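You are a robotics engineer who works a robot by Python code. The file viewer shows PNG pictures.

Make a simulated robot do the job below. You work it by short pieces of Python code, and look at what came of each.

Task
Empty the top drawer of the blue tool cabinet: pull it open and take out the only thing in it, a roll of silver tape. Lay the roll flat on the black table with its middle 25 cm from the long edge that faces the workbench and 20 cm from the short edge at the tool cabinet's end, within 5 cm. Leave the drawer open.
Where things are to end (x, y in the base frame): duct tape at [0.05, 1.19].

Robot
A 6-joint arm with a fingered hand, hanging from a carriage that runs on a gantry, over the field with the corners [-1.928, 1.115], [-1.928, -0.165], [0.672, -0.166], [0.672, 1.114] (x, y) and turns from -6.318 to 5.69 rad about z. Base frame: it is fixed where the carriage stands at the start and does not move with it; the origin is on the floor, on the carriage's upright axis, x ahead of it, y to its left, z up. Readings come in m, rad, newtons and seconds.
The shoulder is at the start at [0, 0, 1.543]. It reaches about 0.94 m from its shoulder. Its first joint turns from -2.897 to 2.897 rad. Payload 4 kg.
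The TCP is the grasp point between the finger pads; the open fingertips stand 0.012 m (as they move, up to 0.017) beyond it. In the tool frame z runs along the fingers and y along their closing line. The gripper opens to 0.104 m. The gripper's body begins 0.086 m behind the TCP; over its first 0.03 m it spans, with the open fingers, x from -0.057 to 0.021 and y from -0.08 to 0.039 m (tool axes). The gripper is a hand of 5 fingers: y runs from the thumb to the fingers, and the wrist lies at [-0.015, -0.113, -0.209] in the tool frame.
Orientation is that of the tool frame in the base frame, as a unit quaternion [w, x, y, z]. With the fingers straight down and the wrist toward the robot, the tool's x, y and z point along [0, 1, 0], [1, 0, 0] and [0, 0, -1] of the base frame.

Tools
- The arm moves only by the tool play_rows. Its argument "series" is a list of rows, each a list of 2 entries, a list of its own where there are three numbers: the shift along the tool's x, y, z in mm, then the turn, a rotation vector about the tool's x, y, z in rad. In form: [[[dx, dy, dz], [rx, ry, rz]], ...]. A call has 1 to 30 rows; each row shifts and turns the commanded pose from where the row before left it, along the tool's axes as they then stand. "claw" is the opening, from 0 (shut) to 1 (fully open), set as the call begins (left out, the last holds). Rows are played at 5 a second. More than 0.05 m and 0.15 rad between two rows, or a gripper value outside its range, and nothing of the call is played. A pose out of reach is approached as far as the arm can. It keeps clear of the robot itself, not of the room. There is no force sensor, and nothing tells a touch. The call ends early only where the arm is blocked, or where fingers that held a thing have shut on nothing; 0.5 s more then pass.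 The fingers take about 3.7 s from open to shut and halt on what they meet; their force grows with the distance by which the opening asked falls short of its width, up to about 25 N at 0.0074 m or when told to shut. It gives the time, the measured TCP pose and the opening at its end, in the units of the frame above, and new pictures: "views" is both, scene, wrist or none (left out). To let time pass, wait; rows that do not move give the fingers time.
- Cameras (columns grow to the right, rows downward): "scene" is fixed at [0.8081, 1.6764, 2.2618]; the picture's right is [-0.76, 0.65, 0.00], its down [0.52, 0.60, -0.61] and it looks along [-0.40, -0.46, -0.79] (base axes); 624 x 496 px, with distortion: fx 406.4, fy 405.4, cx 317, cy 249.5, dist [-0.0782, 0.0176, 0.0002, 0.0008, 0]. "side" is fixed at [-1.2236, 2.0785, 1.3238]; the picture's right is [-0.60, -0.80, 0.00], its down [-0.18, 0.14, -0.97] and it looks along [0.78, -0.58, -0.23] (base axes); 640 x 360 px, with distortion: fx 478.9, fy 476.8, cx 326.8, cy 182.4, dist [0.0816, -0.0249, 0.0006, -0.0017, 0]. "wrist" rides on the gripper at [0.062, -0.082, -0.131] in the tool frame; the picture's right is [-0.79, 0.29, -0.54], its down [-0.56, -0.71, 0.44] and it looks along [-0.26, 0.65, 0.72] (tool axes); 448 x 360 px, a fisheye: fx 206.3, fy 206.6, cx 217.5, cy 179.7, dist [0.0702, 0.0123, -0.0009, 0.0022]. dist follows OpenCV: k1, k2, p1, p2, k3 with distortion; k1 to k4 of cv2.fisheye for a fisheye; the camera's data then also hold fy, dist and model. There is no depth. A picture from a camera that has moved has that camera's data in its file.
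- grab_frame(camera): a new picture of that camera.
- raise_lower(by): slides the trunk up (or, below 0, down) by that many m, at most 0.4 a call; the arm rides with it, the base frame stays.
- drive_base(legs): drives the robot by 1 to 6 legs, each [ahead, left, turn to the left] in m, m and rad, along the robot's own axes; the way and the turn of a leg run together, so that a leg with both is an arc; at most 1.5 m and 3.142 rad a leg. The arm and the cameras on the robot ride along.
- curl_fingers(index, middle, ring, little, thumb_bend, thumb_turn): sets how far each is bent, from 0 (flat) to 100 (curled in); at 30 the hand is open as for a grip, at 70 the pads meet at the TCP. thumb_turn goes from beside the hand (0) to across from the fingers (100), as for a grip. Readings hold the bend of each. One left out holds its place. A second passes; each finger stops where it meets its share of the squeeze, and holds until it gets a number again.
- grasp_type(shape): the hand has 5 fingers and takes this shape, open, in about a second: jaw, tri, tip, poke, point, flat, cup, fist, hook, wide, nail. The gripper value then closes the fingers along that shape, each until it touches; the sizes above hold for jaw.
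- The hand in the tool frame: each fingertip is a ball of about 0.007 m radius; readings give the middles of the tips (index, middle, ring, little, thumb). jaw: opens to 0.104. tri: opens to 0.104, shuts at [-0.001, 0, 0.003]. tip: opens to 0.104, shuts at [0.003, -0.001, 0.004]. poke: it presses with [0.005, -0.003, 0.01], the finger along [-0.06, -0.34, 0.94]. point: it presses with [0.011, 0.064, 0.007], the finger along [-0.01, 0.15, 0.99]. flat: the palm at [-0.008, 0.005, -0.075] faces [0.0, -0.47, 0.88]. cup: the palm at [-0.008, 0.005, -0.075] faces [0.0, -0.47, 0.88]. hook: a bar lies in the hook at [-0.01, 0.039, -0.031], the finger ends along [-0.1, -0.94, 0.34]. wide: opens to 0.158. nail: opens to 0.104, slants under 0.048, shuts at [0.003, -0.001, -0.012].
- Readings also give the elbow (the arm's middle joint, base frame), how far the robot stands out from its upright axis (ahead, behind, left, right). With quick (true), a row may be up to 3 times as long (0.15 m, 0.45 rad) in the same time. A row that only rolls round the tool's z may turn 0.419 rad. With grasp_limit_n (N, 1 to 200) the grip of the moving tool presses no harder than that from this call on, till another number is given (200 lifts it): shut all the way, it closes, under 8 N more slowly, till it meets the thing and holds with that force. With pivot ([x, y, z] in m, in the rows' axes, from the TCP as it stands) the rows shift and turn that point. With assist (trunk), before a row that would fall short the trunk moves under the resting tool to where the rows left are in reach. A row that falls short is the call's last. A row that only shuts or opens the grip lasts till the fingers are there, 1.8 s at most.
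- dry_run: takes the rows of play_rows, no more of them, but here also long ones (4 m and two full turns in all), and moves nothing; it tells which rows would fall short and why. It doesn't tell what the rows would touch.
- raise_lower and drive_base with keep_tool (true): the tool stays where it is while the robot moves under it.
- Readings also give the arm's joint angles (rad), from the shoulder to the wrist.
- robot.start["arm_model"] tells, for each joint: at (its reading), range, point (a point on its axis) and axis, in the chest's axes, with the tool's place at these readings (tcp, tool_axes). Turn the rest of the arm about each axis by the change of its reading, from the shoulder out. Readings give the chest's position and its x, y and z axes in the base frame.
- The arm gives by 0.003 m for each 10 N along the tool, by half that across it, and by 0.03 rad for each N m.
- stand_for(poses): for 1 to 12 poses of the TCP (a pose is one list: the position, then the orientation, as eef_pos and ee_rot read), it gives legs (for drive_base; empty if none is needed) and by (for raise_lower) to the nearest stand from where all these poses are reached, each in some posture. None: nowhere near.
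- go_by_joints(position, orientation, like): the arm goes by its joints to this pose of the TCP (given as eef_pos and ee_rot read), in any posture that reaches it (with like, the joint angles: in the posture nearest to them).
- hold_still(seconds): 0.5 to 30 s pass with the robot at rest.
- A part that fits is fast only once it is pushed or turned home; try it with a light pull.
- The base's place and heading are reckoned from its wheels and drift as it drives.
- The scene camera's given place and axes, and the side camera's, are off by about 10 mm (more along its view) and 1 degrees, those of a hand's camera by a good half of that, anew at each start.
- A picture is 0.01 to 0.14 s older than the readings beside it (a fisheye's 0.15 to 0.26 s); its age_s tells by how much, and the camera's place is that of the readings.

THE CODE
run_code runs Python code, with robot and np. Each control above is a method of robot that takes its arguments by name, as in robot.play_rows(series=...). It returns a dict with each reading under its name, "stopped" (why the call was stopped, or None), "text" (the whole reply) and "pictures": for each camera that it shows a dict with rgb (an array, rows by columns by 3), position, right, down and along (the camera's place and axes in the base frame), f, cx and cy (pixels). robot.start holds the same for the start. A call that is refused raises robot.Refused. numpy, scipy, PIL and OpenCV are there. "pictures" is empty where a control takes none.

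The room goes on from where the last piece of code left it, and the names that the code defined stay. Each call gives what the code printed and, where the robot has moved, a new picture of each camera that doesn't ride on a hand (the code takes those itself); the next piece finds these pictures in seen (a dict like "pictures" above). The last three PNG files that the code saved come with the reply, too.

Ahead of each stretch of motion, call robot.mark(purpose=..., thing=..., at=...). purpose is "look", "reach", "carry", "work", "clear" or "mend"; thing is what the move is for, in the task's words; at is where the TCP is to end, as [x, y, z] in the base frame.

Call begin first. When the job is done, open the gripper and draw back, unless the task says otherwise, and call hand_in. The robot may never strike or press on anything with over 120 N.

Request:
begin()

```text
The code runs in /workdir/runs/start0.
time_s: 0.0
eef_pos: [0.5002, -0.0482, 1.0876]
ee_rot: [0.001, 0.708, 0.707, -0.001]
finger_gap: 0.104
shape: jaw
bend: [30.0, 30.0, 30.0, 30.0, 30.0, 98.0]
fingertips: [[0.0105, 0.058, 0.0028], [-0.01, 0.0599, 0.0041], [-0.0307, 0.0593, 0.0006], [-0.0551, 0.0558, -0.0182], [-0.0003, -0.0589, 0.0019]]
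joint angles: [0.354, 0.264, 0.0, 1.852, -1.248, -1.349, 0.953]
elbow: [0.1249, -0.0456, 1.1901]
trunk travel left (down, up): [-0.493, 0.105]
robot x, y, heading: [0.0031, -0.0014, 0.003]
stands out: [0.576, 0.094, 0.094, 0.185]
chest position: [-0.0002, -0.0, 1.5429]
chest axes: [[1.0, 0.0, 0.0], [0.0, 1.0, 0.0], [0.0, 0.0, 1.0]]
at 0 s; pictures: scene, side
```

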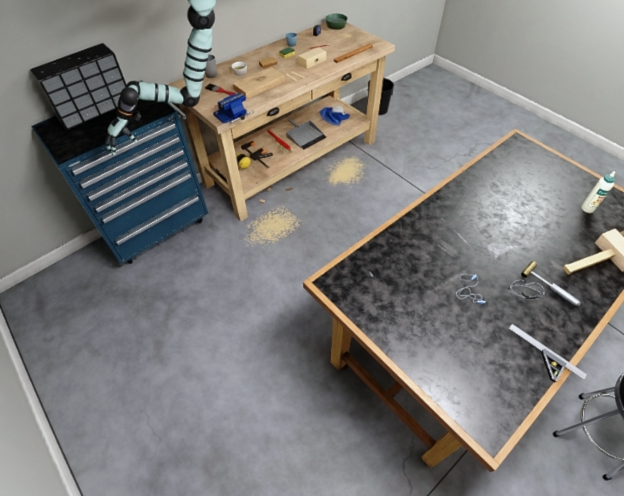

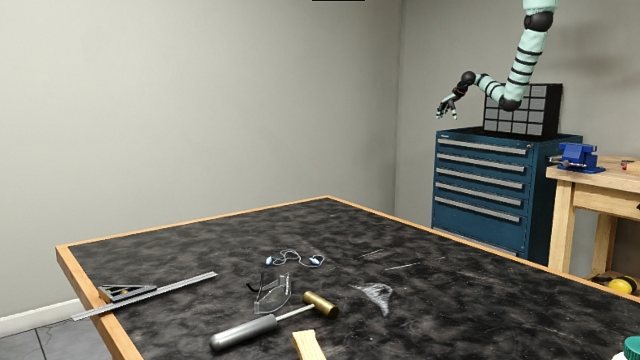

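```python
from PIL import Image
import cv2
print(robot.start.keys())
print(robot.start['arm_model'])
P={}
for c in ['scene','side','wrist']:
    r=robot.grab_frame(camera=c)
    P[c]=r['pictures'][c]
    print(c,{k:v for k,v in P[c].items() if k!='rgb'})
def crop(p,box,s,name):
    im=Image.fromarray(p['rgb']).crop(box)
    im=im.resize((im.width*s,im.height*s),Image.BICUBIC); im.save(name)
crop(P['scene'],(20,60,230,280),5,'a.png')
crop(P['side'],(410,60,600,270),5,'b.png')
crop(P['wrist'],(0,0,448,360),2,'c.png')
```

```text
dict_keys(['stopped', 'text', 'time_s', 'eef_pos', 'ee_rot', 'finger_gap', 'shape', 'bend', 'fingertips', 'joint angles', 'elbow', 'trunk travel left (down, up)', 'robot x, y, heading', 'stands out', 'chest position', 'chest axes', 'pictures', 'arm_model'])
{'at': [0.35448, 0.26267, 0.0, 1.85179, -1.24843, -1.34896, 0.95365], 'range': [[-2.86234, 2.86234], [-1.15192, 2.16421], [0.0, 0.0], [0.03491, 2.56563], [-1.46608, 1.46608], [-2.00713, 2.00713], [-3.00197, 3.00197]], 'point': [[0.0, 0.0, 0.1028], [0.0, 0.0, 0.0], [0.0275, -0.0102, -0.1089], [0.1255, -0.0465, -0.3532], [0.3411, -0.1262, -0.2581], [0.3867, -0.0641, -0.2453], [0.4288, -0.0641, -0.3012]], 'axis': [[0.0, 0.0, -1.0], [-0.347, -0.9379, 0.0], [0.0, 0.0, 0.0], [-0.347, -0.9379, 0.0], [0.4852, -0.1795, -0.8558], [0.6513, -0.5788, 0.4907], [0.6016, -0.0001, -0.7988]], 'slides': [False, False, False, False, False, False, False], 'tcp': [0.5002, -0.0491, -0.4546], 'tool_axes': [[0.0001, 1.0, 0.0], [1.0, -0.0001, -0.0002], [-0.0002, 0.0, -1.0]]}
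scene {'position': array([0.8081, 1.6764, 2.2618]), 'right': array([-0.7591,  0.6509,  0.    ]), 'down': array([ 0.5168,  0.6027, -0.608 ]), 'along': array([-0.3958, -0.4616, -0.7939]), 'f': 406.4, 'cx': 317.0, 'cy': 249.5, 'fy': 405.4, 'dist': array([-0.0782,  0.0176,  0.0002,  0.0008,  0.    ]), 'model': 'radial', 'age_s': 0.093}
side {'position': array([-1.2236,  2.0785,  1.3238]), 'right': array([-0.596, -0.803,  0.   ]), 'down': array([-0.1828,  0.1357, -0.9737]), 'along': array([ 0.7819, -0.5803, -0.2277]), 'f': 478.9, 'cx': 326.8, 'cy': 182.4, 'fy': 476.8, 'dist': array([ 0.0816, -0.0249,  0.0006, -0.0017,  0.    ]), 'model': 'radial', 'age_s': 0.051}
wrist {'position': array([0.4178, 0.0125, 1.2188]), 'right': array([ 0.288 , -0.7891,  0.5426]), 'down': array([-0.7062, -0.5577, -0.4361]), 'along': array([ 0.6468, -0.2576, -0.7179]), 'f': 206.3, 'cx': 217.5, 'cy': 179.7, 'fy': 206.6, 'dist': array([ 0.0702,  0.0123, -0.0009,  0.0022]), 'model': 'fisheye', 'age_s': 0.197}
at 0 s; pictures: a.png, b.png, c.png
```

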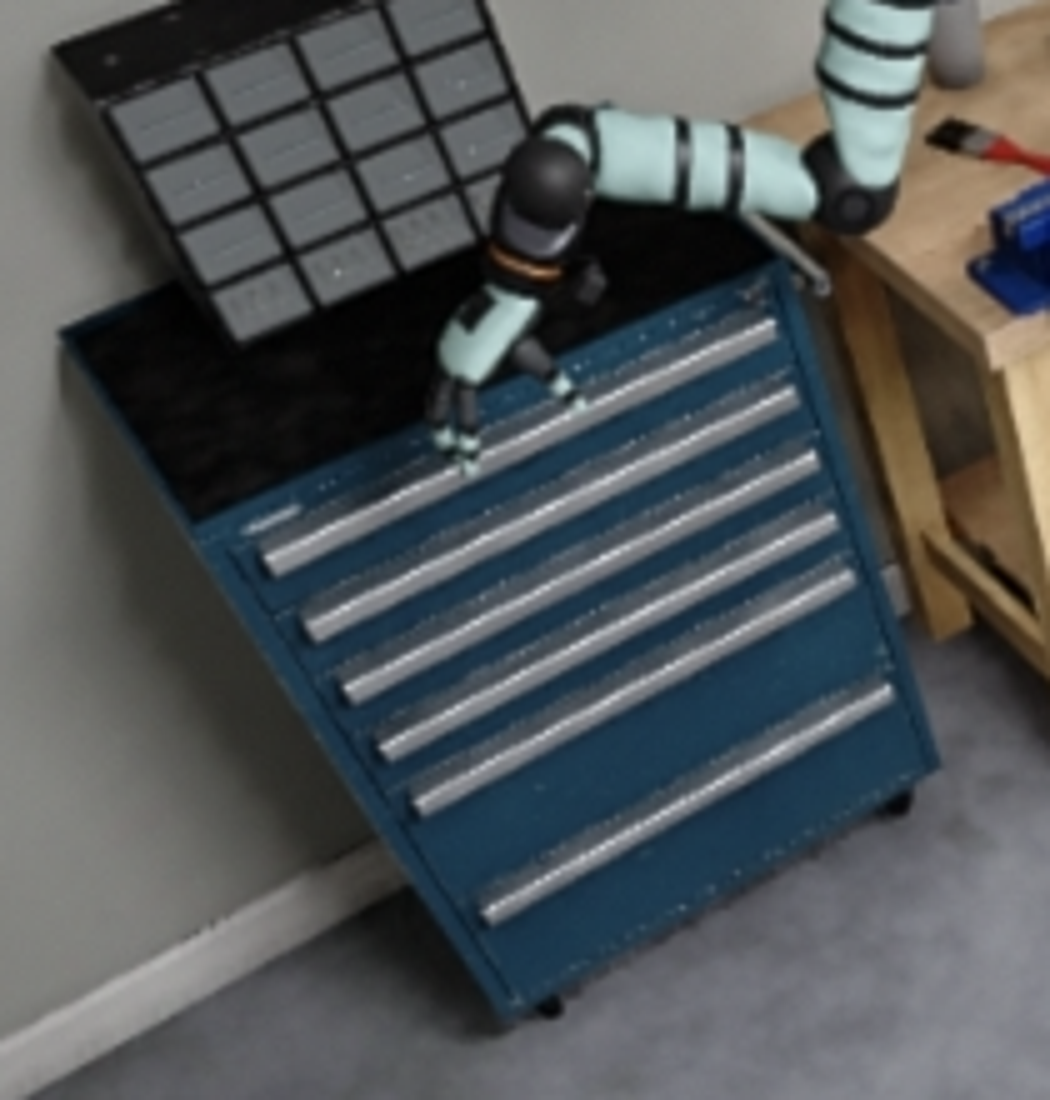

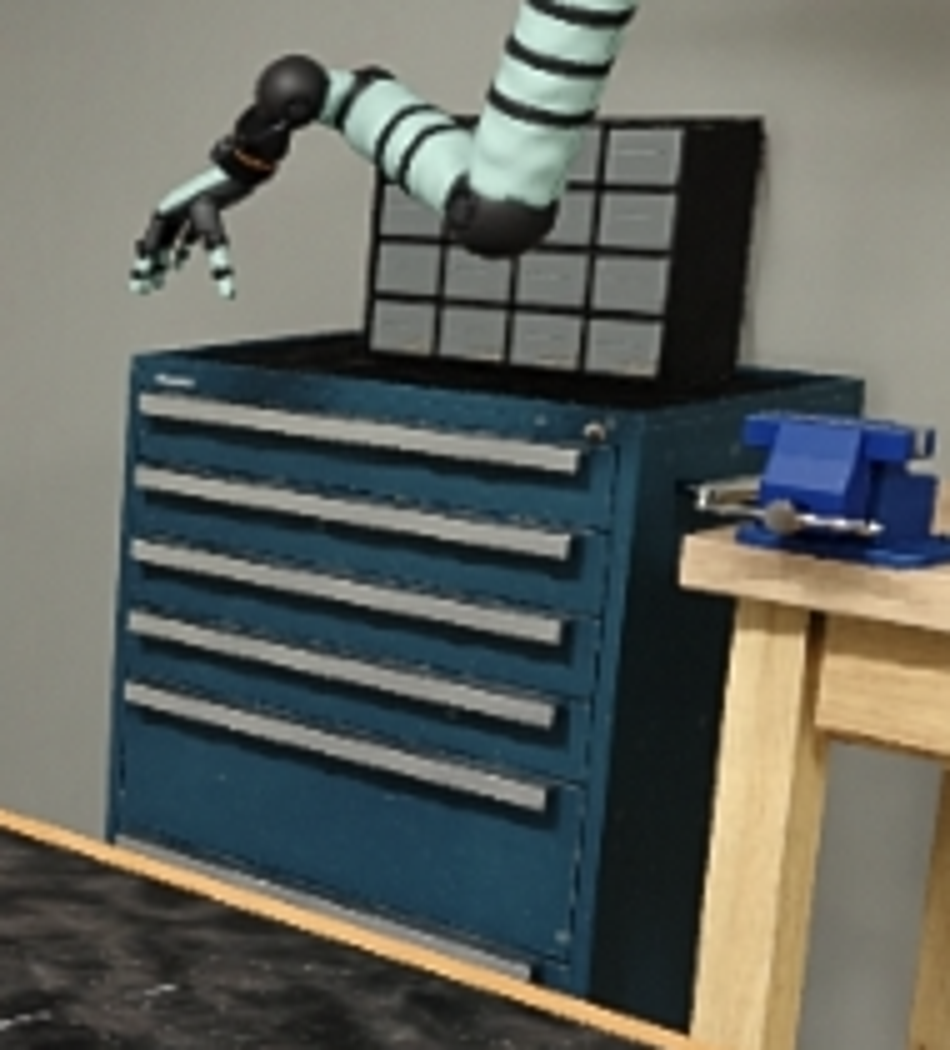

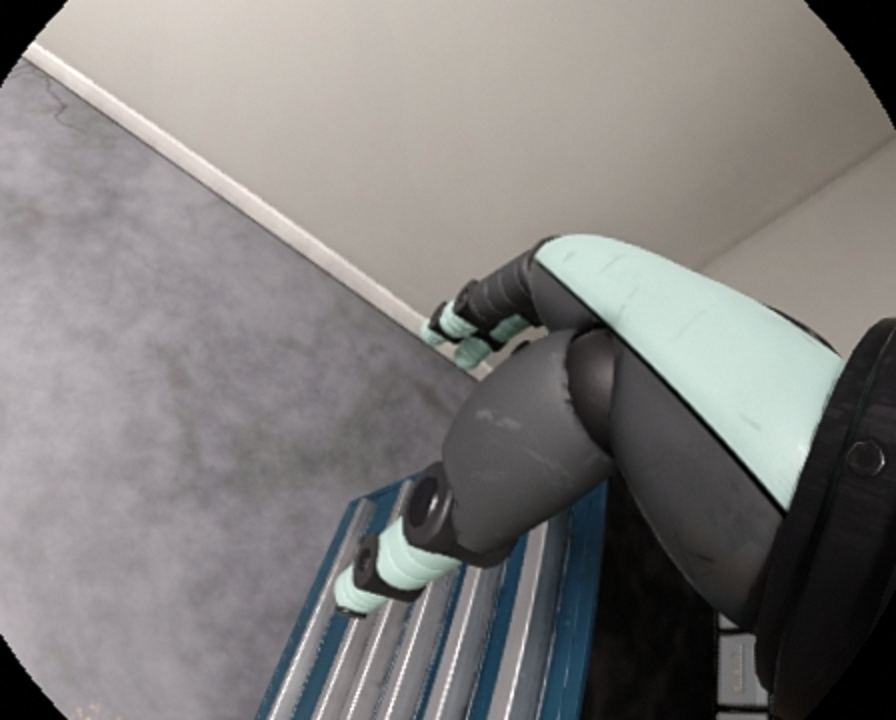

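```python
from scipy.spatial.transform import Rotation as Rot
def Kof(p): return np.array([[p['f'],0,p['cx']],[0,p.get('fy',p['f']),p['cy']],[0,0,1.]])
def Rc(p): return np.array([p['right'],p['down'],p['along']])
def ray(p,u,v):
    pt=np.array([[[u,v]]],float)
    if p['model']=='fisheye': n=cv2.fisheye.undistortPoints(pt,Kof(p),np.array(p['dist'],float))[0,0]
    else: n=cv2.undistortPoints(pt,Kof(p),np.array(p['dist'],float))[0,0]
    d=Rc(p).T@np.array([n[0],n[1],1]); return np.array(p['position']),d/np.linalg.norm(d)
def proj(p,X):
    X=np.atleast_2d(np.array(X,float)); c=(X-p['position'])@Rc(p).T
    if p['model']=='fisheye':
        r=np.hypot(c[:,0],c[:,1]); th=np.arctan2(r,c[:,2]); k=p['dist']
        td=th*(1+k[0]*th**2+k[1]*th**4+k[2]*th**6+k[3]*th**8)
        return np.c_[p['f']*td*c[:,0]/r+p['cx'],p['fy']*td*c[:,1]/r+p['cy']]
    return cv2.projectPoints(c,np.zeros(3),np.zeros(3),Kof(p),np.array(p['dist'],float))[0][:,0]
def tri(*rs):
    A=np.zeros((3,3));b=np.zeros(3)
    for o,d in rs:
        M=np.eye(3)-np.outer(d,d);A+=M;b+=M@o
    X=np.linalg.solve(A,b)
    return X,[np.linalg.norm(np.cross(X-o,d)) for o,d in rs]
def onplane(p,u,v,ax,val):
    o,d=ray(p,u,v); return o+d*(val-o[ax])/d[ax]
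np.set_printoptions(precision=4,suppress=True)
A=lambda x,y:(20+x/5-.5,60+y/5-.5)
B=lambda x,y:(410+x/5-.5,60+y/5-.5)
for n,a,b in [('top front far',(195,527),(134,357)),('top front near',(785,258),(640,415)),('h1 far',(268,566),(141,405)),('h1 near',(772,328),(577,460)),('h2 far',(311,634),(136,477)),('h2 near',(793,395),(569,546)),('h5 far',(418,805),(126,690)),('h5 near',(851,575),(545,798)),('thumb',(580,402),(228,292)),('back far',(62,330),(370,330))]:
    print(n,tri(ray(P['scene'],*A(*a)),ray(P['side'],*B(*b))))
print('table corner',tri(ray(P['scene'],305,283),ray(P['side'],329,196)),tri(ray(P['scene'],496,466),ray(P['side'],56,247)))
def avg(c,n=8):
    ps=[robot.grab_frame(camera=c)['pictures'][c] for i in range(n)]
    p=dict(ps[-1]); p['rgb']=np.mean([q['rgb'] for q in ps],0).round().astype(np.uint8); return p
P={c:avg(c) for c in P}
crop(P['scene'],(140,100,200,160),16,'a.png')
crop(P['side'],(495,130,555,190),16,'b.png')
crop(P['wrist'],(200,220,340,360),7,'c.png')
```

```text
top front far (array([ 0.8012, -0.3028,  0.9608]), [np.float64(0.015925289309607394), np.float64(0.015925289309607342)])
top front near (array([ 0.1334, -0.3097,  0.9626]), [np.float64(0.014421393897805598), np.float64(0.01442139389780572)])
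h1 far (array([ 0.7618, -0.2743,  0.9055]), [np.float64(0.015142947225340824), np.float64(0.015142947225341305)])
h1 near (array([ 0.1807, -0.2797,  0.9103]), [np.float64(0.012809060703502259), np.float64(0.012809060703502151)])
h2 far (array([ 0.7601, -0.27  ,  0.8136]), [np.float64(0.014401829262272823), np.float64(0.014401829262272669)])
h2 near (array([ 0.1806, -0.2812,  0.8171]), [np.float64(0.013262071746490271), np.float64(0.013262071746490496)])
h5 far (array([ 0.7584, -0.2739,  0.535 ]), [np.float64(0.016682295988054645), np.float64(0.016682295988054523)])
h5 near (array([ 0.1796, -0.2831,  0.5357]), [np.float64(0.015573581134463896), np.float64(0.015573581134463657)])
thumb (array([ 0.4564, -0.0433,  1.0833]), [np.float64(0.0143947034321648), np.float64(0.01439470343216482)])
back far (array([ 0.8035, -0.7778,  0.9558]), [np.float64(0.00755535330418337), np.float64(0.007555353304183161)])
table corner (array([0.2564, 0.9595, 0.8391]), [np.float64(0.009278196110460492), np.float64(0.00927819611046084)]) (array([0.2371, 1.9024, 0.8428]), [np.float64(0.014546510472588968), np.float64(0.014546510472589647)])
at 0 s; pictures: a.png, b.png, c.png
```

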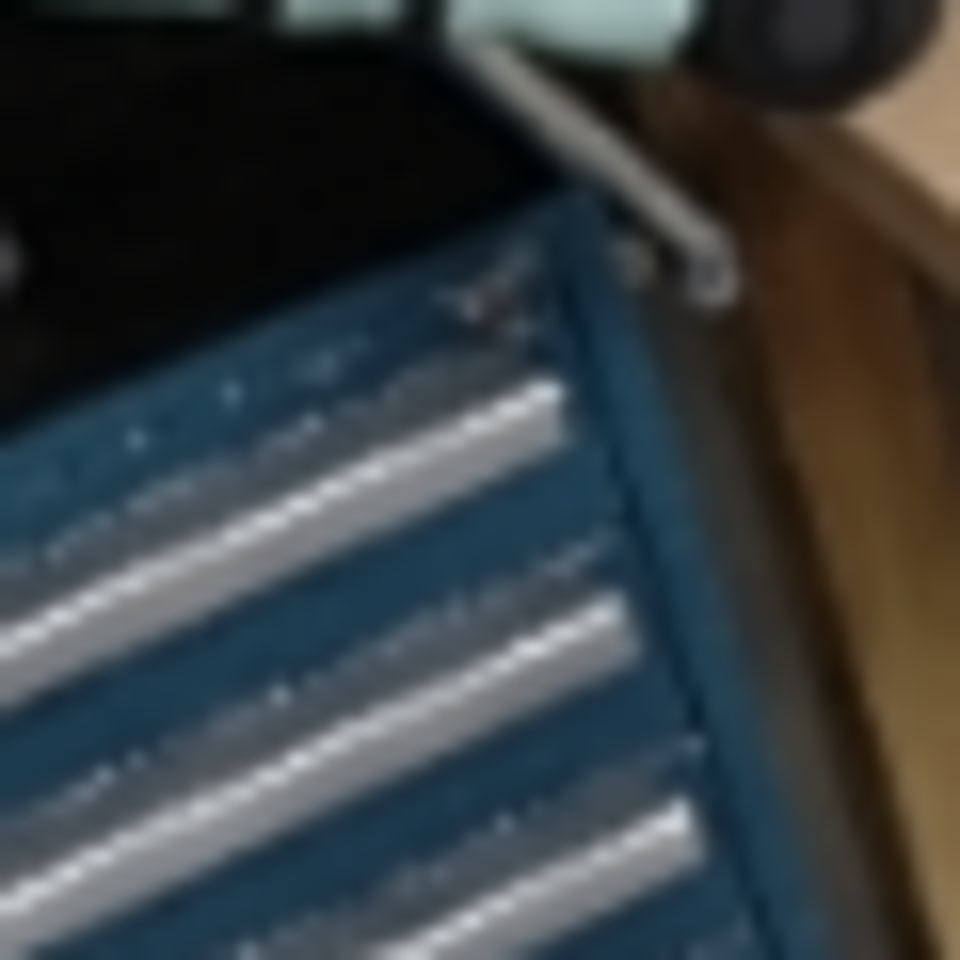

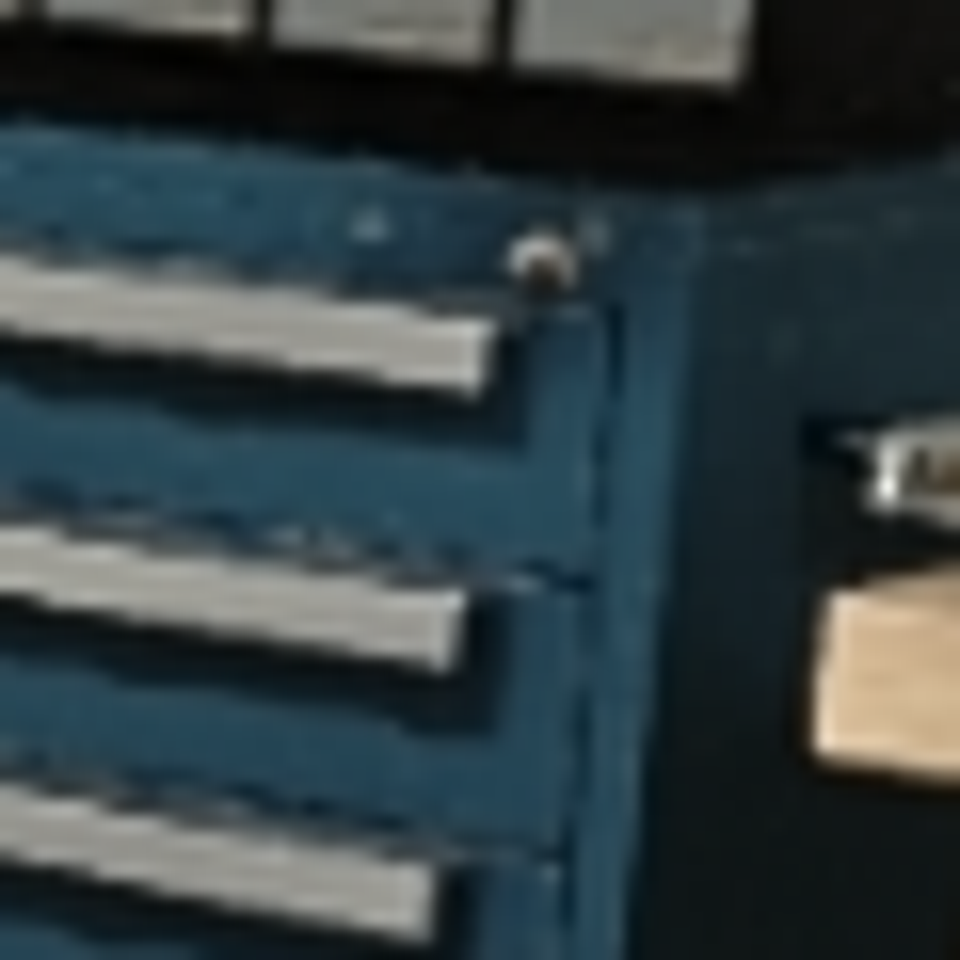

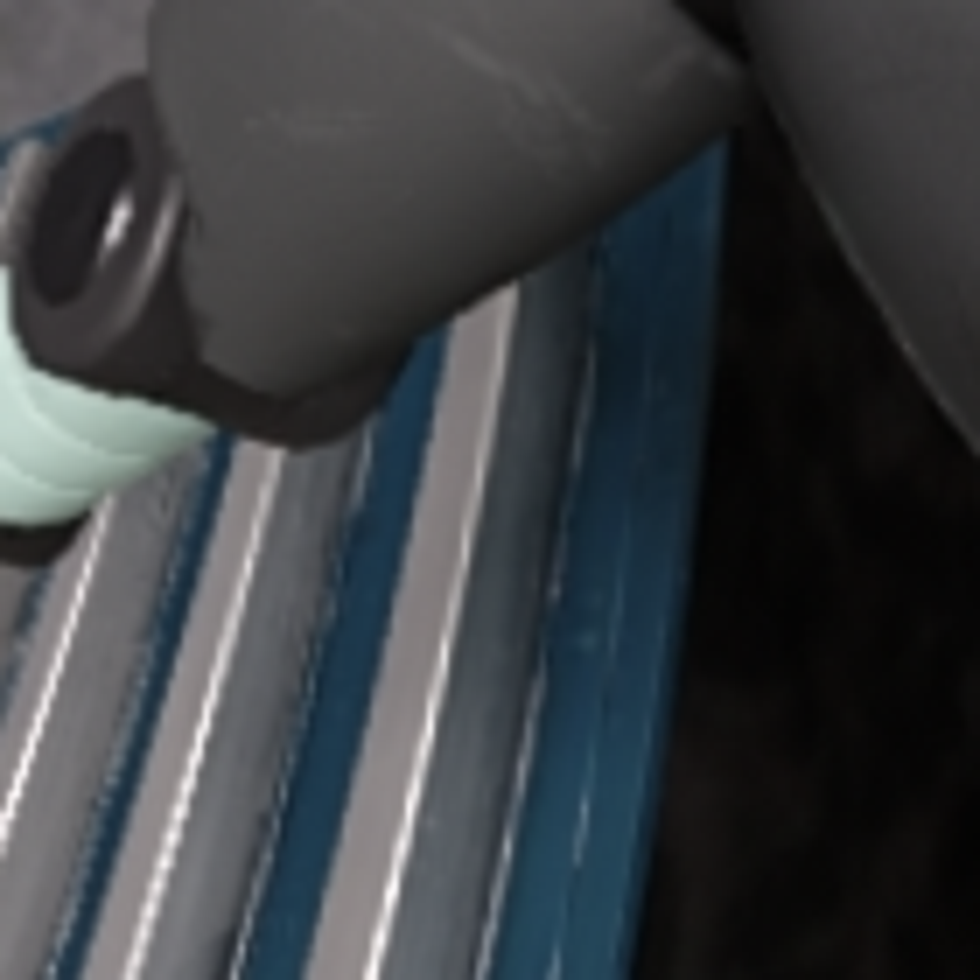

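```python
from PIL import ImageDraw
def RT(r):
    q=r['ee_rot']; return Rot.from_quat([q[1],q[2],q[3],q[0]]).as_matrix(),np.array(r['eef_pos'])
def tips(r):
    R,t=RT(r); return np.array(r['fingertips'])@R.T+t
def ov(p,box,s,name,pts=None,lines=None):
    im=Image.fromarray(p['rgb']).crop(box); im=im.resize((im.width*s,im.height*s),Image.BICUBIC)
    d=ImageDraw.Draw(im)
    f=lambda X:(proj(p,X)-np.array(box[:2])+.5)*s
    if pts is not None:
        for u,v in f(pts): d.ellipse([u-3,v-3,u+3,v+3],fill='red')
    for a,b in (lines or []):
        d.line([tuple(x) for x in f(np.linspace(a,b,30))],fill='yellow')
    im.save(name)
r0=robot.start
pts=np.vstack([tips(r0),r0['elbow']])
ov(P['scene'],(90,70,160,165),10,'a.png',pts)
ov(P['side'],(425,62,535,130),10,'b.png',pts)
ov(P['wrist'],(150,130,290,320),6,'c.png',tips(r0))
```

```text
at 0 s; pictures: a.png, b.png, c.png
```

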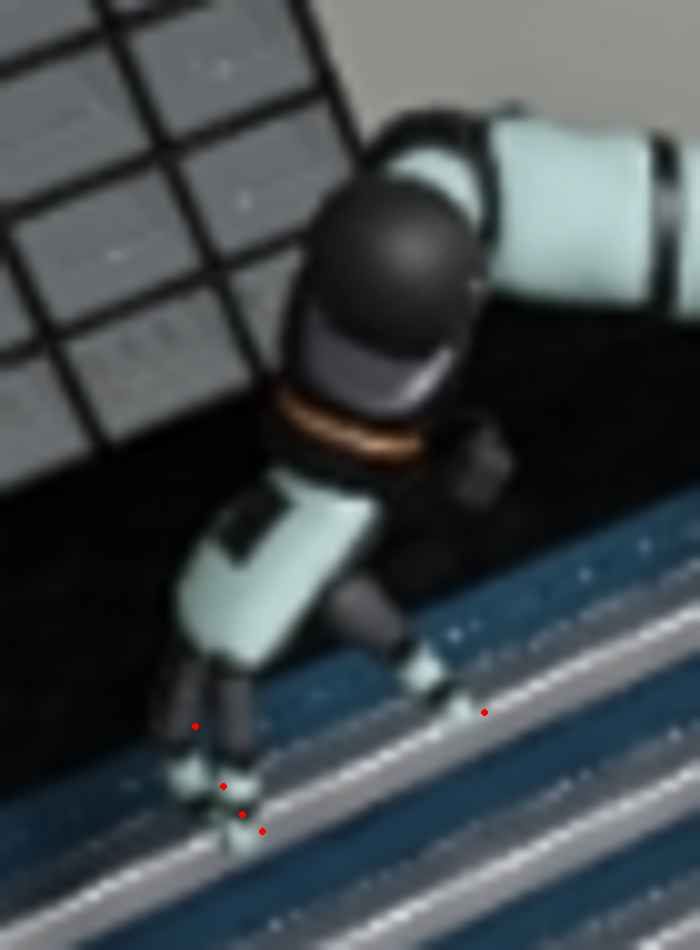

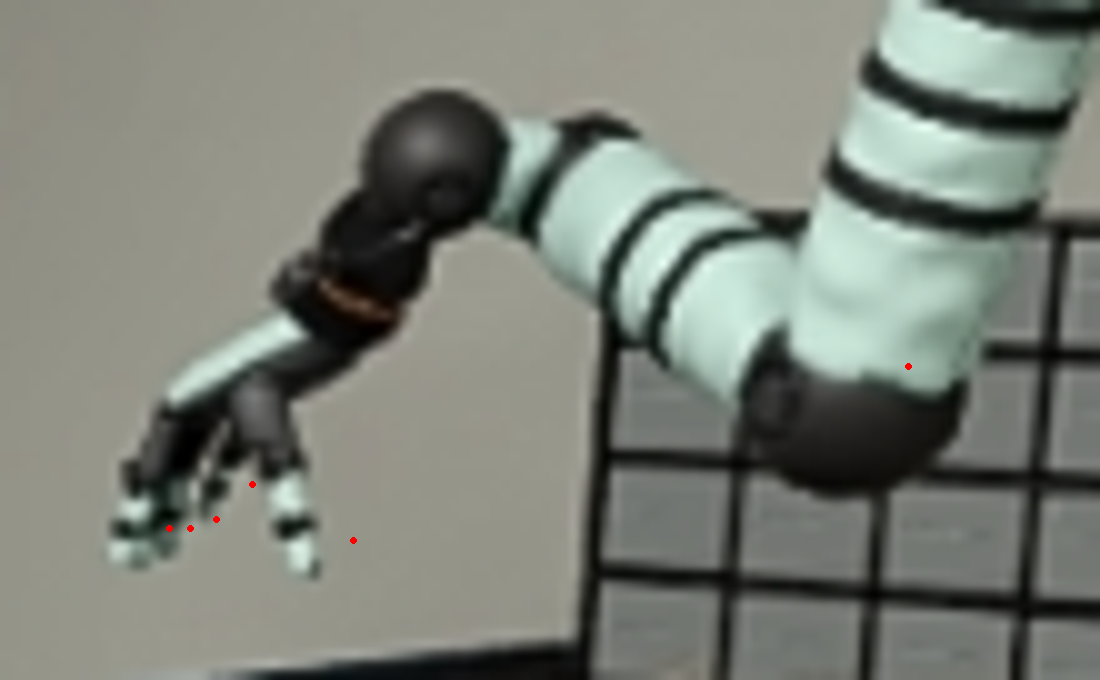

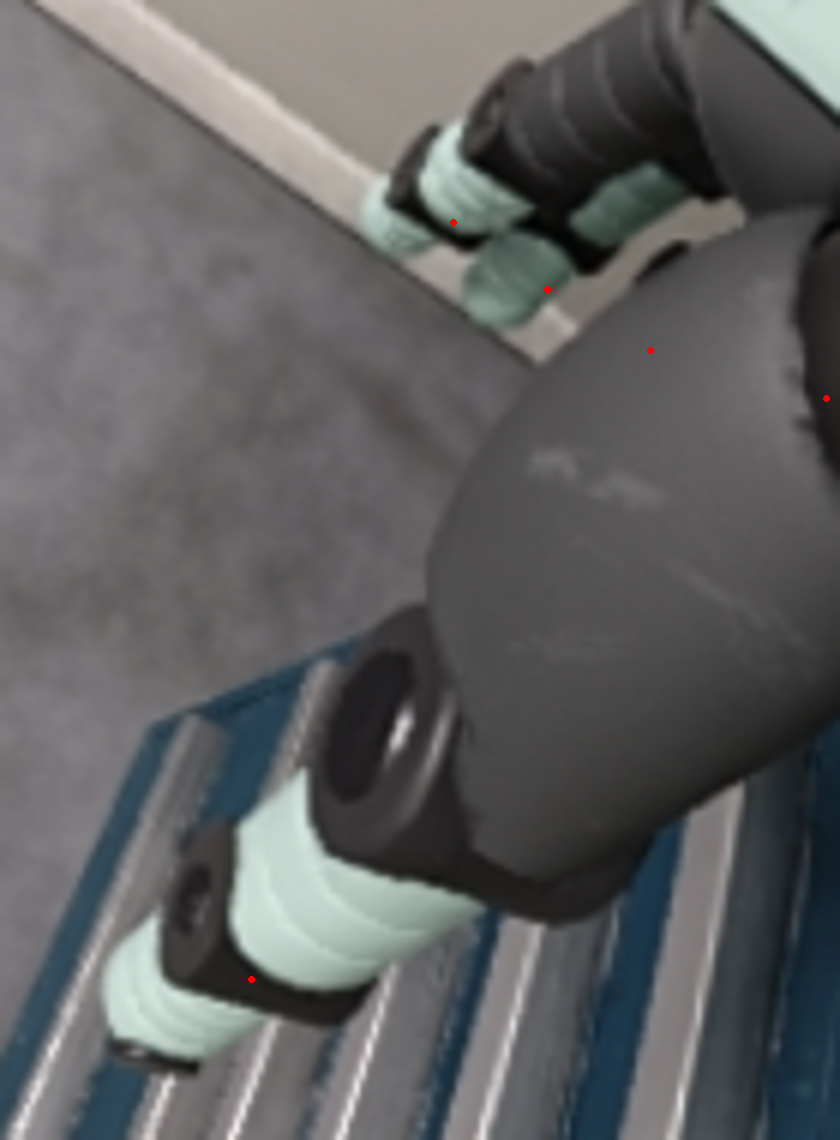

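```python
from scipy.optimize import least_squares
AM=robot.start['arm_model']
q0=np.array(AM['at']); QR=np.array(AM['range']); AP=np.array(AM['point']); AX=np.array(AM['axis'])
T0=np.array(AM['tcp']); R0=np.array(AM['tool_axes']).T
def fk(q,full=False):
    R=np.eye(3);t=np.zeros(3);ps=[]
    for i in range(7):
        ps.append(R@AP[i]+t)
        if i==2: continue
        Ri=Rot.from_rotvec(AX[i]/np.linalg.norm(AX[i])*(q[i]-q0[i])).as_matrix()
        t=t+R@(AP[i]-Ri@AP[i]); R=R@Ri
    return (R@R0,R@T0+t,np.array(ps)) if full else (R@R0,R@T0+t)
IDX=[0,1,3,4,5,6]
def ik(Rt,pt,chest,yaw,qi):
    Rz=Rot.from_euler('z',yaw).as_matrix(); Rt=Rz.T@Rt; pt=Rz.T@(np.array(pt)-chest)
    def f(x):
        q=np.zeros(7);q[IDX]=x;R,t=fk(q)
        return np.r_[t-pt,0.3*Rot.from_matrix(R@Rt.T).as_rotvec()]
    s=least_squares(f,np.clip(np.array(qi)[IDX],QR[IDX,0]+1e-4,QR[IDX,1]-1e-4),bounds=(QR[IDX,0],QR[IDX,1]),max_nfev=40)
    q=np.zeros(7);q[IDX]=s.x;return q,np.linalg.norm(s.fun)
def allik(Rt,pt,chest,yaw,n=14):
    rng=np.random.default_rng(0);out=[]
    for i in range(n):
        q,e=ik(Rt,pt,chest,yaw,rng.uniform(QR[:,0],QR[:,1]) if i else q0)
        if e<1e-3 and not any(np.abs(q-o).max()<.05 for o in out): out.append(q)
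    return out
print(fk(np.zeros(7),True))
def Rhook(pitch=0):
    R=np.array([[-1,0,0],[0,0,-1],[0,-1,0]],float).T
    return Rot.from_euler('x',pitch).as_matrix()@R   # pitch>0: tool z goes downward
print(Rhook(.2))
for ch,yaw in [((0,0,1.543),0),((0,0,1.35),0),((0,0.3,1.4),0),((0.1,0.45,1.4),0),((0.3,0.45,1.4),0),((0.2,0.3,1.543),0)]:
    for y in (-.29,0.08):
        print(ch,y,allik(Rhook(),(0.47,y,0.92),np.array(ch),yaw))
```

```text
(array([[-0.0002,  0.7987, -0.6018],
       [ 1.    ,  0.0002, -0.    ],
       [ 0.0001, -0.6018, -0.7987]]), array([-0.0352,  0.015 , -0.9353]), array([[ 0.    ,  0.    ,  0.1028],
       [ 0.    ,  0.    ,  0.    ],
       [ 0.    , -0.    , -0.1128],
       [ 0.0375, -0.0001, -0.3758],
       [ 0.    , -0.    , -0.6217],
       [ 0.    , -0.    , -0.6998],
       [ 0.    , -0.    , -0.7698]]))
[[-1.      0.      0.    ]
 [ 0.      0.1987 -0.9801]
 [ 0.     -0.9801 -0.1987]]
(0, 0, 1.543) -0.29 []
(0, 0, 1.543) 0.08 []
(0, 0, 1.35) -0.29 []
(0, 0, 1.35) 0.08 []
(0, 0.3, 1.4) -0.29 []
(0, 0.3, 1.4) 0.08 []
(0.1, 0.45, 1.4) -0.29 []
(0.1, 0.45, 1.4) 0.08 []
(0.3, 0.45, 1.4) -0.29 []
(0.3, 0.45, 1.4) 0.08 [array([ 0.4032, -0.1949,  0.    ,  1.9409,  1.3005, -0.7038,  2.9297])]
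(0.2, 0.3, 1.543) -0.29 []
(0.2, 0.3, 1.543) 0.08 []
at 0 s; pictures: none, as the robot has not moved
```

```python
import time
def rv(a,th):
    K=np.array([[0,-a[2],a[1]],[a[2],0,-a[0]],[-a[1],a[0],0]]); return np.eye(3)+np.sin(th)*K+(1-np.cos(th))*K@K
AXn=[a/np.linalg.norm(a) if np.linalg.norm(a)>0 else a for a in AX]
def fk(q,full=False):
    R=np.eye(3);t=np.zeros(3);ps=[]
    for i in range(7):
        ps.append(R@AP[i]+t)
        if i==2: continue
        Ri=rv(AXn[i],q[i]-q0[i]); t=t+R@(AP[i]-Ri@AP[i]); R=R@Ri
    return (R@R0,R@T0+t,np.array(ps)) if full else (R@R0,R@T0+t)
# orientation-only families: forearm pitch (q2+q4) and azimuth q1
t0=time.time()
for pitch in (0,-.25):
  for fp in (0.6,1.0,1.3,1.6,1.9):
    for az in (0,0.4,0.8,1.2,1.57,2.0,2.4,2.8):
        out=[]
        for s7 in (2.5,-2.5):
            f=lambda x:Rot.from_matrix(fk([az,0,0,fp,*x])[0]@Rhook(pitch).T).as_rotvec()
            s=least_squares(f,[0,0,s7],bounds=(QR[4:,0],QR[4:,1]))
            if np.linalg.norm(s.fun)<1e-3: out.append(s.x.round(2))
        print(pitch,fp,az,out)
print(time.time()-t0)
def quat(R):
    q=Rot.from_matrix(R).as_quat(); return [float(q[3]),float(q[0]),float(q[1]),float(q[2])]
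print(robot.stand_for(poses=[[0.47,y,0.92]+quat(Rhook()) for y in (-.29,-.1,0.06)])['text'])
```

```text
0 0.6 0 [array([ 1.01, -0.35, -2.07])]
0 0.6 0.4 [array([ 0.83, -0.08, -2.27])]
0 0.6 0.8 [array([ 0.6 ,  0.13, -2.52])]
0 0.6 1.2 [array([ 0.31,  0.28, -2.83])]
0 0.6 1.57 []
0 0.6 2.0 [array([-0.35,  0.26,  2.78])]
0 0.6 2.4 [array([-0.63,  0.11,  2.48])]
0 0.6 2.8 [array([-0.86, -0.12,  2.24])]
0 1.0 0 [array([ 1.18, -0.53, -2.46])]
0 1.0 0.4 [array([ 0.9 , -0.35, -2.58])]
0 1.0 0.8 [array([ 0.6 , -0.2 , -2.75])]
0 1.0 1.2 [array([ 0.3 , -0.1 , -2.94])]
0 1.0 1.57 []
0 1.0 2.0 [array([-0.34, -0.11,  2.91])]
0 1.0 2.4 [array([-0.65, -0.22,  2.72])]
0 1.0 2.8 [array([-0.94, -0.37,  2.56])]
0 1.3 0 [array([ 1.37, -0.62, -2.81])]
0 1.3 0.4 [array([ 1.01, -0.52, -2.85])]
0 1.3 0.8 [array([ 0.66, -0.44, -2.93])]
0 1.3 1.2 []
0 1.3 1.57 []
0 1.3 2.0 []
0 1.3 2.4 [array([-0.71, -0.45,  2.92])]
0 1.3 2.8 [array([-1.06, -0.53,  2.84])]
0 1.6 0 []
0 1.6 0.4 []
0 1.6 0.8 []
0 1.6 1.2 []
0 1.6 1.57 []
0 1.6 2.0 []
0 1.6 2.4 []
0 1.6 2.8 []
0 1.9 0 []
0 1.9 0.4 [array([ 1.44, -0.73,  2.73])]
0 1.9 0.8 [array([ 1.01, -0.86,  2.79])]
0 1.9 1.2 [array([ 0.52, -0.94,  2.94])]
0 1.9 1.57 []
0 1.9 2.0 [array([-0.59, -0.93, -2.91])]
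0 1.9 2.4 [array([-1.08, -0.84, -2.78])]
0 1.9 2.8 []
-0.25 0.6 0 [array([ 1.24, -0.22, -2.13])]
-0.25 0.6 0.4 [array([ 1.02,  0.08, -2.27])]
-0.25 0.6 0.8 [array([ 0.75,  0.33, -2.49])]
-0.25 0.6 1.2 [array([ 0.39,  0.51, -2.79])]
-0.25 0.6 1.57 []
-0.25 0.6 2.0 [array([-0.45,  0.49,  2.74])]
-0.25 0.6 2.4 [array([-0.79,  0.3 ,  2.45])]
-0.25 0.6 2.8 [array([-1.06,  0.04,  2.25])]
-0.25 1.0 0 [array([ 1.35, -0.33, -2.53])]
-0.25 1.0 0.4 [array([ 1.03, -0.13, -2.62])]
-0.25 1.0 0.8 [array([ 0.7 ,  0.03, -2.76])]
-0.25 1.0 1.2 [array([ 0.34,  0.14, -2.94])]
-0.25 1.0 1.57 []
-0.25 1.0 2.0 [array([-0.4 ,  0.13,  2.91])]
-0.25 1.0 2.4 [array([-0.75,  0.01,  2.73])]
-0.25 1.0 2.8 [array([-1.08, -0.16,  2.6 ])]
-0.25 1.3 0 [array([ 1.46, -0.38, -2.85])]
-0.25 1.3 0.4 [array([ 1.08, -0.28, -2.88])]
-0.25 1.3 0.8 [array([ 0.71, -0.2 , -2.95])]
-0.25 1.3 1.2 []
-0.25 1.3 1.57 []
-0.25 1.3 2.0 []
-0.25 1.3 2.4 [array([-0.77, -0.21,  2.94])]
-0.25 1.3 2.8 [array([-1.14, -0.29,  2.88])]
-0.25 1.6 0 []
-0.25 1.6 0.4 []
-0.25 1.6 0.8 []
-0.25 1.6 1.2 []
-0.25 1.6 1.57 []
-0.25 1.6 2.0 []
-0.25 1.6 2.4 []
-0.25 1.6 2.8 []
-0.25 1.9 0 []
-0.25 1.9 0.4 [array([ 1.32, -0.5 ,  2.8 ])]
-0.25 1.9 0.8 [array([ 0.91, -0.62,  2.86])]
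-0.25 1.9 1.2 [array([ 0.45, -0.7 ,  2.99])]
-0.25 1.9 1.57 []
-0.25 1.9 2.0 [array([-0.52, -0.69, -2.97])]
-0.25 1.9 2.4 [array([-0.97, -0.6 , -2.85])]
-0.25 1.9 2.8 [array([-1.38, -0.48, -2.79])]
1.177433729171753
legs: [[0.3, 0.075, 0.0]]
by: 0.0
at 0 s; pictures: scene, side
```

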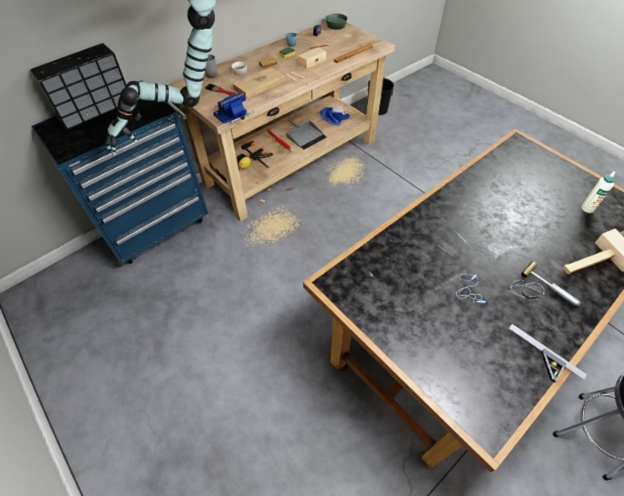

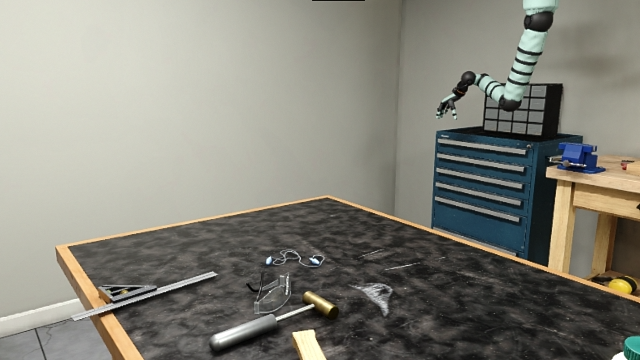

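```python
def fkJ(q):
    R=np.eye(3);t=np.zeros(3);ps=[];ax=[]
    for i in IDX:
        ps.append(R@AP[i]+t);ax.append(R@AXn[i])
        Ri=rv(AXn[i],q[i]-q0[i]); t=t+R@(AP[i]-Ri@AP[i]); R=R@Ri
    p=R@T0+t;ps=np.array(ps);ax=np.array(ax)
    return R@R0,p,np.vstack([np.cross(ax,p-ps).T,ax.T])
def ik(Rt,pt,chest,yaw,qi,it=40):
    Rz=rv([0,0,1],yaw); Rt=Rz.T@Rt; pt=Rz.T@(np.array(pt)-chest); q=np.array(qi,float)
    W=np.array([1,1,1,.3,.3,.3])
    for k in range(it):
        R,p,J=fkJ(q); e=np.r_[pt-p,Rot.from_matrix(Rt@R.T).as_rotvec()]*W; J=J*W[:,None]
        if np.linalg.norm(e)<2e-4: break
        d=J.T@np.linalg.solve(J@J.T+1e-4*np.eye(6),e); d*=min(1,.5/np.abs(d).max())
        q[IDX]=np.clip(q[IDX]+d,QR[IDX,0],QR[IDX,1])
    return q,np.linalg.norm(e)
def marg(q): return np.minimum(q-QR[:,0],QR[:,1]-q)[IDX].min()
def smin(q): return np.linalg.svd(fkJ(q)[2]*np.array([1,1,1,.3,.3,.3])[:,None])[1][-1]
res=[];t0=time.time()
for cx in (0,.1,.2,.3,.65):
  for cy in (-.1,0,.1,.2,.3,.4,.5):
    for cz in (1.45,1.543,1.6):
        ch=np.array([cx,cy,cz])
        for q in allik(Rhook(),(0.47,-.3,.92),ch,0,n=6):
            qs=[q];ok=True
            for y in np.linspace(-.3,.05,8)[1:]:
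                q,e=ik(Rhook(),(0.47,y,.92),ch,0,q)
                if e>1e-3 or np.abs(q-qs[-1]).max()>.6: ok=False;break
                qs.append(q)
            if ok: res.append((min(map(marg,qs)),min(map(smin,qs)),ch,qs[0],qs[-1]))
res.sort(key=lambda a:-a[0])
for a in res[:25]: print(round(a[0],2),round(a[1],3),a[2],a[3].round(2),a[4].round(2))
print(time.time()-t0)
```

```text
0.23 0.088 [0.65 0.1  1.6 ] [-0.61 -0.87  0.    1.06  0.91 -0.6  -1.34] [ 0.95 -0.93  0.    1.21  0.55  0.47 -2.46]
0.21 0.068 [0.65 0.   1.6 ] [-0.15 -0.82  0.    1.2   0.99 -0.34 -1.8 ] [ 1.13 -0.95  0.    0.99  0.5   0.76 -2.5 ]
0.1 0.017 [0.2 0.1 1.6] [ 0.42  0.24  0.    0.68  0.87 -0.29 -2.52] [-0.74  0.44  0.    0.17  1.26 -0.9  -1.77]
0.06 0.104 [0.65  0.1   1.543] [-0.59 -1.03  0.    1.37  1.01 -0.67 -1.5 ] [ 0.94 -1.09  0.    1.5   0.53  0.36 -2.52]
0.02 0.055 [ 0.3   -0.1    1.543] [ 2.77 -1.    0.    1.54 -0.84 -0.06  2.21] [ 1.95 -1.09  0.    0.94 -0.55  0.98  2.44]
0.01 0.095 [0.65  0.    1.543] [-0.14 -0.97  0.    1.5   1.04 -0.41 -1.94] [ 1.12 -1.14  0.    1.32  0.45  0.64 -2.57]
0.01 0.064 [ 0.65  -0.1    1.543] [ 0.41 -0.98  0.    1.57  0.82 -0.07 -2.28] [ 1.23 -1.11  0.    1.    0.48  0.96 -2.53]
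0.01 0.071 [0.3   0.3   1.543] [ 1.05  0.33  0.    0.81  0.42 -0.26 -2.93] [-0.21 -0.22  0.    1.39  1.46 -0.67 -2.63]
4.659260272979736
at 0 s; pictures: none, as the robot has not moved
```

```python
print('bench corner',tri(ray(P['scene'],219,127),ray(P['side'],546.5,167)))
print('vise',tri(ray(P['scene'],232,101),ray(P['side'],572,144)))
print('organizer',tri(ray(P['scene'],*A(240,348)),ray(P['side'],*B(368,350))),tri(ray(P['scene'],*A(100,100)),ray(P['side'],*B(383,125))))
res=[];t0=time.time()
for cx in (0,.1,.2,.25,.3,.4,.5,.6,.66):
  for cy in (-.1,0,.1,.15,.2,.25,.3,.4,.5,.6):
    for cz in (1.1,1.2,1.3,1.5,1.56,1.6,1.64):
        ch=np.array([cx,cy,cz])
        if np.linalg.norm(ch-[.485,-.09,1.03])>.71: continue
        for q in allik(Rhook(),(0.47,-.3,.92),ch,0,n=6):
            qs=[q];ok=True
            for y in np.linspace(-.3,.02,8)[1:]:
                q,e=ik(Rhook(),(0.47,y,.92),ch,0,q)
                if e>1e-3 or np.abs(q-qs[-1]).max()>.6: ok=False;break
                qs.append(q)
            if ok: res.append((min(map(marg,qs)),min(map(smin,qs)),ch,qs[0],qs[-1]))
res.sort(key=lambda a:-a[0])
for a in res[:40]: print(round(a[0],2),round(a[1],3),a[2],a[3].round(2),a[4].round(2))
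print(time.time()-t0)
```

```text
bench corner (array([-0.0202, -0.1401,  0.8754]), [np.float64(0.013049295568290105), np.float64(0.013049295568290065)])
vise (array([-0.1272, -0.1354,  0.9997]), [np.float64(0.012106137602588517), np.float64(0.012106137602588553)])
organizer (array([ 0.6613, -0.582 ,  0.9595]), [np.float64(0.012135523756494262), np.float64(0.012135523756494501)]) (array([ 0.6664, -0.5864,  1.2479]), [np.float64(0.017620863655299815), np.float64(0.017620863655299142)])
0.38 0.061 [0.66 0.1  1.64] [-0.6  -0.72  0.    0.73  0.84 -0.48 -1.19] [ 0.85 -0.77  0.    0.96  0.64  0.5  -2.32]
0.37 0.04 [0.66 0.   1.64] [-0.15 -0.69  0.    0.9   0.95 -0.24 -1.65] [ 1.07 -0.76  0.    0.71  0.59  0.82 -2.37]
0.34 0.064 [0.6  0.   1.64] [-0.2  -0.64  0.    1.    0.99 -0.37 -1.75] [ 1.22 -0.81  0.    0.9   0.39  0.76 -2.65]
0.24 0.09 [0.66 0.1  1.6 ] [-0.59 -0.87  0.    1.04  0.91 -0.57 -1.34] [ 0.84 -0.91  0.    1.23  0.61  0.39 -2.39]
0.22 0.018 [ 0.4  -0.1   1.64] [ 2.44 -0.64  0.    1.18 -0.66  0.14  2.42] [ 1.74 -0.71  0.    0.44 -0.36  1.17  2.71]
0.21 0.025 [ 0.66 -0.1   1.6 ] [ 0.39 -0.84  0.    1.26  0.83  0.03 -2.14] [ 1.2  -0.86  0.    0.61  0.62  1.05 -2.36]
0.21 0.073 [0.66 0.   1.6 ] [-0.14 -0.83  0.    1.18  0.98 -0.32 -1.78] [ 1.06 -0.94  0.    1.05  0.53  0.68 -2.46]
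0.19 0.079 [0.6 0.  1.6] [-0.19 -0.76  0.    1.26  1.04 -0.43 -1.88] [ 1.21 -0.96  0.    1.17  0.36  0.65 -2.7 ]
0.19 0.057 [ 0.6 -0.1  1.6] [ 0.56 -0.78  0.    1.37  0.74  0.02 -2.36] [ 1.32 -0.94  0.    0.85  0.36  0.97 -2.68]
0.19 0.01 [ 0.5  -0.1   1.64] [-1.56 -0.57  0.    1.28 -0.2  -1.63  0.19] [-1.5   0.28  0.    0.46 -0.5  -1.69  0.46]
0.18 0.0 [0.25 0.3  1.56] [ 0.95  0.61  0.    0.22  0.48 -0.01 -2.74] [-0.02 -0.08  0.    1.21  1.27 -0.58 -2.6 ]
0.13 0.043 [0.3  0.15 1.64] [ 0.77  0.18  0.    0.61  0.61 -0.04 -2.61] [-0.79  0.05  0.    0.6   1.34 -0.96 -1.82]
0.13 0.043 [0.3  0.1  1.64] [ 0.6   0.07  0.    0.76  0.73 -0.14 -2.54] [-0.95  0.15  0.    0.46  1.31 -1.07 -1.68]
0.12 0.104 [0.66 0.1  1.56] [-0.58 -0.99  0.    1.27  0.97 -0.62 -1.45] [ 0.84 -1.03  0.    1.44  0.6   0.31 -2.44]
0.12 0.041 [0.3  0.25 1.6 ] [ 0.98  0.34  0.    0.57  0.46 -0.06 -2.79] [-0.31 -0.14  0.    1.06  1.35 -0.68 -2.31]
0.11 0.054 [0.3  0.3  1.56] [ 1.06  0.38  0.    0.66  0.41 -0.17 -2.89] [-0.02 -0.21  0.    1.33  1.27 -0.58 -2.59]
0.1 0.012 [0.25 0.1  1.64] [ 0.5   0.24  0.    0.49  0.78 -0.11 -2.42] [-0.77  0.35  0.    0.14  1.12 -0.88 -1.57]
0.09 0.032 [0.2  0.15 1.6 ] [ 0.56  0.35  0.    0.5   0.76 -0.18 -2.54] [-0.53  0.24  0.    0.55  1.38 -0.79 -2.1 ]
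0.09 0.031 [0.2 0.1 1.6] [ 0.42  0.24  0.    0.68  0.87 -0.29 -2.52] [-0.67  0.35  0.    0.35  1.35 -0.87 -1.93]
0.08 0.07 [0.6  0.3  1.56] [-1.22 -1.04  0.    0.84  0.36 -0.66 -0.44] [-0.03 -0.85  0.    1.5   1.04 -0.39 -2.1 ]
0.07 0.092 [0.66 0.   1.56] [-0.13 -0.94  0.    1.4   1.02 -0.37 -1.88] [ 1.05 -1.08  0.    1.28  0.5   0.59 -2.51]
0.07 0.02 [0.2  0.25 1.56] [ 0.77  0.52  0.    0.39  0.62 -0.13 -2.68] [-0.2   0.07  0.    1.02  1.39 -0.65 -2.53]
0.07 0.081 [0.6  0.   1.56] [-0.18 -0.86  0.    1.47  1.09 -0.48 -2.  ] [ 1.21 -1.08  0.    1.38  0.34  0.56 -2.73]
0.07 0.064 [ 0.66 -0.1   1.56] [ 0.39 -0.95  0.    1.48  0.83 -0.04 -2.21] [ 1.18 -1.06  0.    0.99  0.5   0.9  -2.49]
0.05 0.081 [ 0.6  -0.1   1.56] [ 0.56 -0.88  0.    1.57  0.75 -0.05 -2.43] [ 1.31 -1.09  0.    1.11  0.33  0.86 -2.73]
0.04 0.044 [0.25 0.2  1.6 ] [ 0.77  0.31  0.    0.6   0.62 -0.13 -2.68] [-0.46  0.03  0.    0.86  1.42 -0.76 -2.24]
0.03 0.059 [0.2 0.3 1.5] [ 0.85  0.48  0.    0.71  0.59 -0.34 -2.88] [-0.02  0.01  0.    1.35  1.44 -0.63 -2.88]
0.02 0.062 [0.25 0.25 1.56] [ 0.87  0.33  0.    0.75  0.56 -0.24 -2.82] [-0.25 -0.07  0.    1.17  1.45 -0.68 -2.55]
0.02 0.083 [0.25 0.3  1.5 ] [ 0.94  0.35  0.    0.92  0.53 -0.4  -2.96] [-0.03 -0.13  0.    1.49  1.45 -0.64 -2.89]
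0.02 0.041 [0.4 0.3 1.6] [ 1.32  0.37  0.    0.54  0.2   0.   -2.99] [ 0.   -0.39  0.    1.28  1.13 -0.49 -2.35]
20.274580717086792
at 0 s; pictures: none, as the robot has not moved
```

```python
print('wall',onplane(P['scene'],82,495,2,0),onplane(P['scene'],2,310,2,0),onplane(P['scene'],50,265,2,0))
for ch,qi in [((.3,.15,1.62),[.77,.18,0,.61,.61,0,-2.6]),((.3,.12,1.63),[.77,.18,0,.61,.61,0,-2.6]),((.64,.08,1.61),[-.6,-.8,0,.9,.85,-.5,-1.25])]:
  for pitch in (0,.12):
    q=qi;print(ch,pitch)
    for y in np.linspace(-.3,.08,6):
        q,e=ik(Rhook(pitch),(.45,y,.935),np.array(ch),0,q);print('  ',round(y,2),q.round(2),round(e,4),round(smin(q),3))
Image.fromarray(P['scene']['rgb']).resize((1248,992),Image.BICUBIC).save('a.png')
Image.fromarray(P['side']['rgb']).resize((1280,720),Image.BICUBIC).save('b.png')
```

```text
wall [1.5677 0.7689 0.    ] [ 1.578  -0.6055  0.    ] [ 1.1978 -0.7587  0.    ]
(0.3, 0.15, 1.62) 0
   -0.3 [ 0.82  0.02  0.    0.99  0.59 -0.2  -2.76] 0.0 0.081
   -0.22 [ 0.54 -0.12  0.    1.12  0.79 -0.29 -2.64] 0.0 0.084
   -0.15 [ 0.12 -0.19  0.    1.14  1.08 -0.45 -2.44] 0.0 0.084
   -0.07 [-0.4  -0.18  0.    1.06  1.38 -0.73 -2.24] 0.0 0.083
   0.0 [-0.84 -0.08  0.    0.9   1.47 -1.01 -2.11] 0.0514 0.073
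   0.08 [-1.09  0.08  0.    0.67  1.47 -1.19 -1.99] 0.0708 0.057
(0.3, 0.15, 1.62) 0.12
   -0.3 [ 0.87 -0.    0.    1.12  0.53 -0.39 -2.83] 0.0 0.096
   -0.22 [ 0.62 -0.15  0.    1.25  0.71 -0.45 -2.73] 0.0 0.095
   -0.15 [ 0.22 -0.24  0.    1.3   0.98 -0.56 -2.55] 0.0 0.09
   -0.07 [-0.3  -0.25  0.    1.26  1.3  -0.78 -2.35] 0.0 0.091
   0.0 [-0.77 -0.17  0.    1.13  1.47 -1.02 -2.22] 0.0474 0.087
   0.08 [-1.06 -0.02  0.    0.92  1.47 -1.21 -2.14] 0.1029 0.07
(0.3, 0.12, 1.63) 0
   -0.3 [ 0.73 -0.02  0.    0.99  0.65 -0.2  -2.7 ] 0.0 0.078
   -0.22 [ 0.4  -0.13  0.    1.08  0.88 -0.31 -2.54] 0.0 0.08
   -0.15 [-0.08 -0.18  0.    1.06  1.17 -0.53 -2.31] 0.0 0.081
   -0.07 [-0.59 -0.14  0.    0.95  1.43 -0.84 -2.12] 0.0 0.076
   0.0 [-0.95 -0.01  0.    0.76  1.47 -1.08 -1.98] 0.0383 0.064
   0.08 [-1.14  0.16  0.    0.53  1.47 -1.23 -1.81] 0.0256 0.049
(0.3, 0.12, 1.63) 0.12
   -0.3 [ 0.79 -0.05  0.    1.13  0.58 -0.38 -2.77] 0.0 0.094
   -0.22 [ 0.49 -0.17  0.    1.23  0.79 -0.45 -2.64] 0.0 0.091
   -0.15 [ 0.03 -0.24  0.    1.24  1.08 -0.61 -2.43] 0.0 0.089
   -0.07 [-0.5  -0.22  0.    1.17  1.38 -0.87 -2.23] 0.0 0.09
   0.0 [-0.89 -0.11  0.    1.02  1.47 -1.1  -2.11] 0.0489 0.078
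   0.08 [-1.12  0.05  0.    0.8   1.47 -1.25 -2.01] 0.0713 0.063
(0.64, 0.08, 1.61) 0
   -0.3 [-0.51 -0.88  0.    1.1   0.95 -0.54 -1.45] 0.0001 0.095
   -0.22 [-0.16 -0.84  0.    1.21  0.99 -0.34 -1.78] 0.0 0.097
   -0.15 [ 0.25 -0.84  0.    1.28  0.89 -0.08 -2.06] 0.0 0.098
   -0.07 [ 0.6  -0.88  0.    1.3   0.73  0.17 -2.27] 0.0 0.097
   0.0 [ 0.85 -0.93  0.    1.25  0.6   0.39 -2.4 ] 0.0 0.092
   0.08 [ 1.02 -0.96  0.    1.13  0.53  0.6  -2.46] 0.0 0.08
(0.64, 0.08, 1.61) 0.12
   -0.3 [-0.59 -0.99  0.    1.26  0.82 -0.61 -1.35] 0.0 0.096
   -0.22 [-0.26 -0.94  0.    1.35  0.89 -0.47 -1.71] 0.0 0.101
   -0.15 [ 0.14 -0.92  0.    1.42  0.83 -0.24 -2.02] 0.0 0.103
   -0.07 [ 0.51 -0.95  0.    1.44  0.68 -0.01 -2.26] 0.0 0.109
   0.0 [ 0.79 -1.    0.    1.4   0.55  0.2  -2.42] 0.0 0.106
   0.08 [ 0.97 -1.04  0.    1.3   0.46  0.4  -2.51] 0.0 0.098
at 0 s; pictures: a.png, b.png
```

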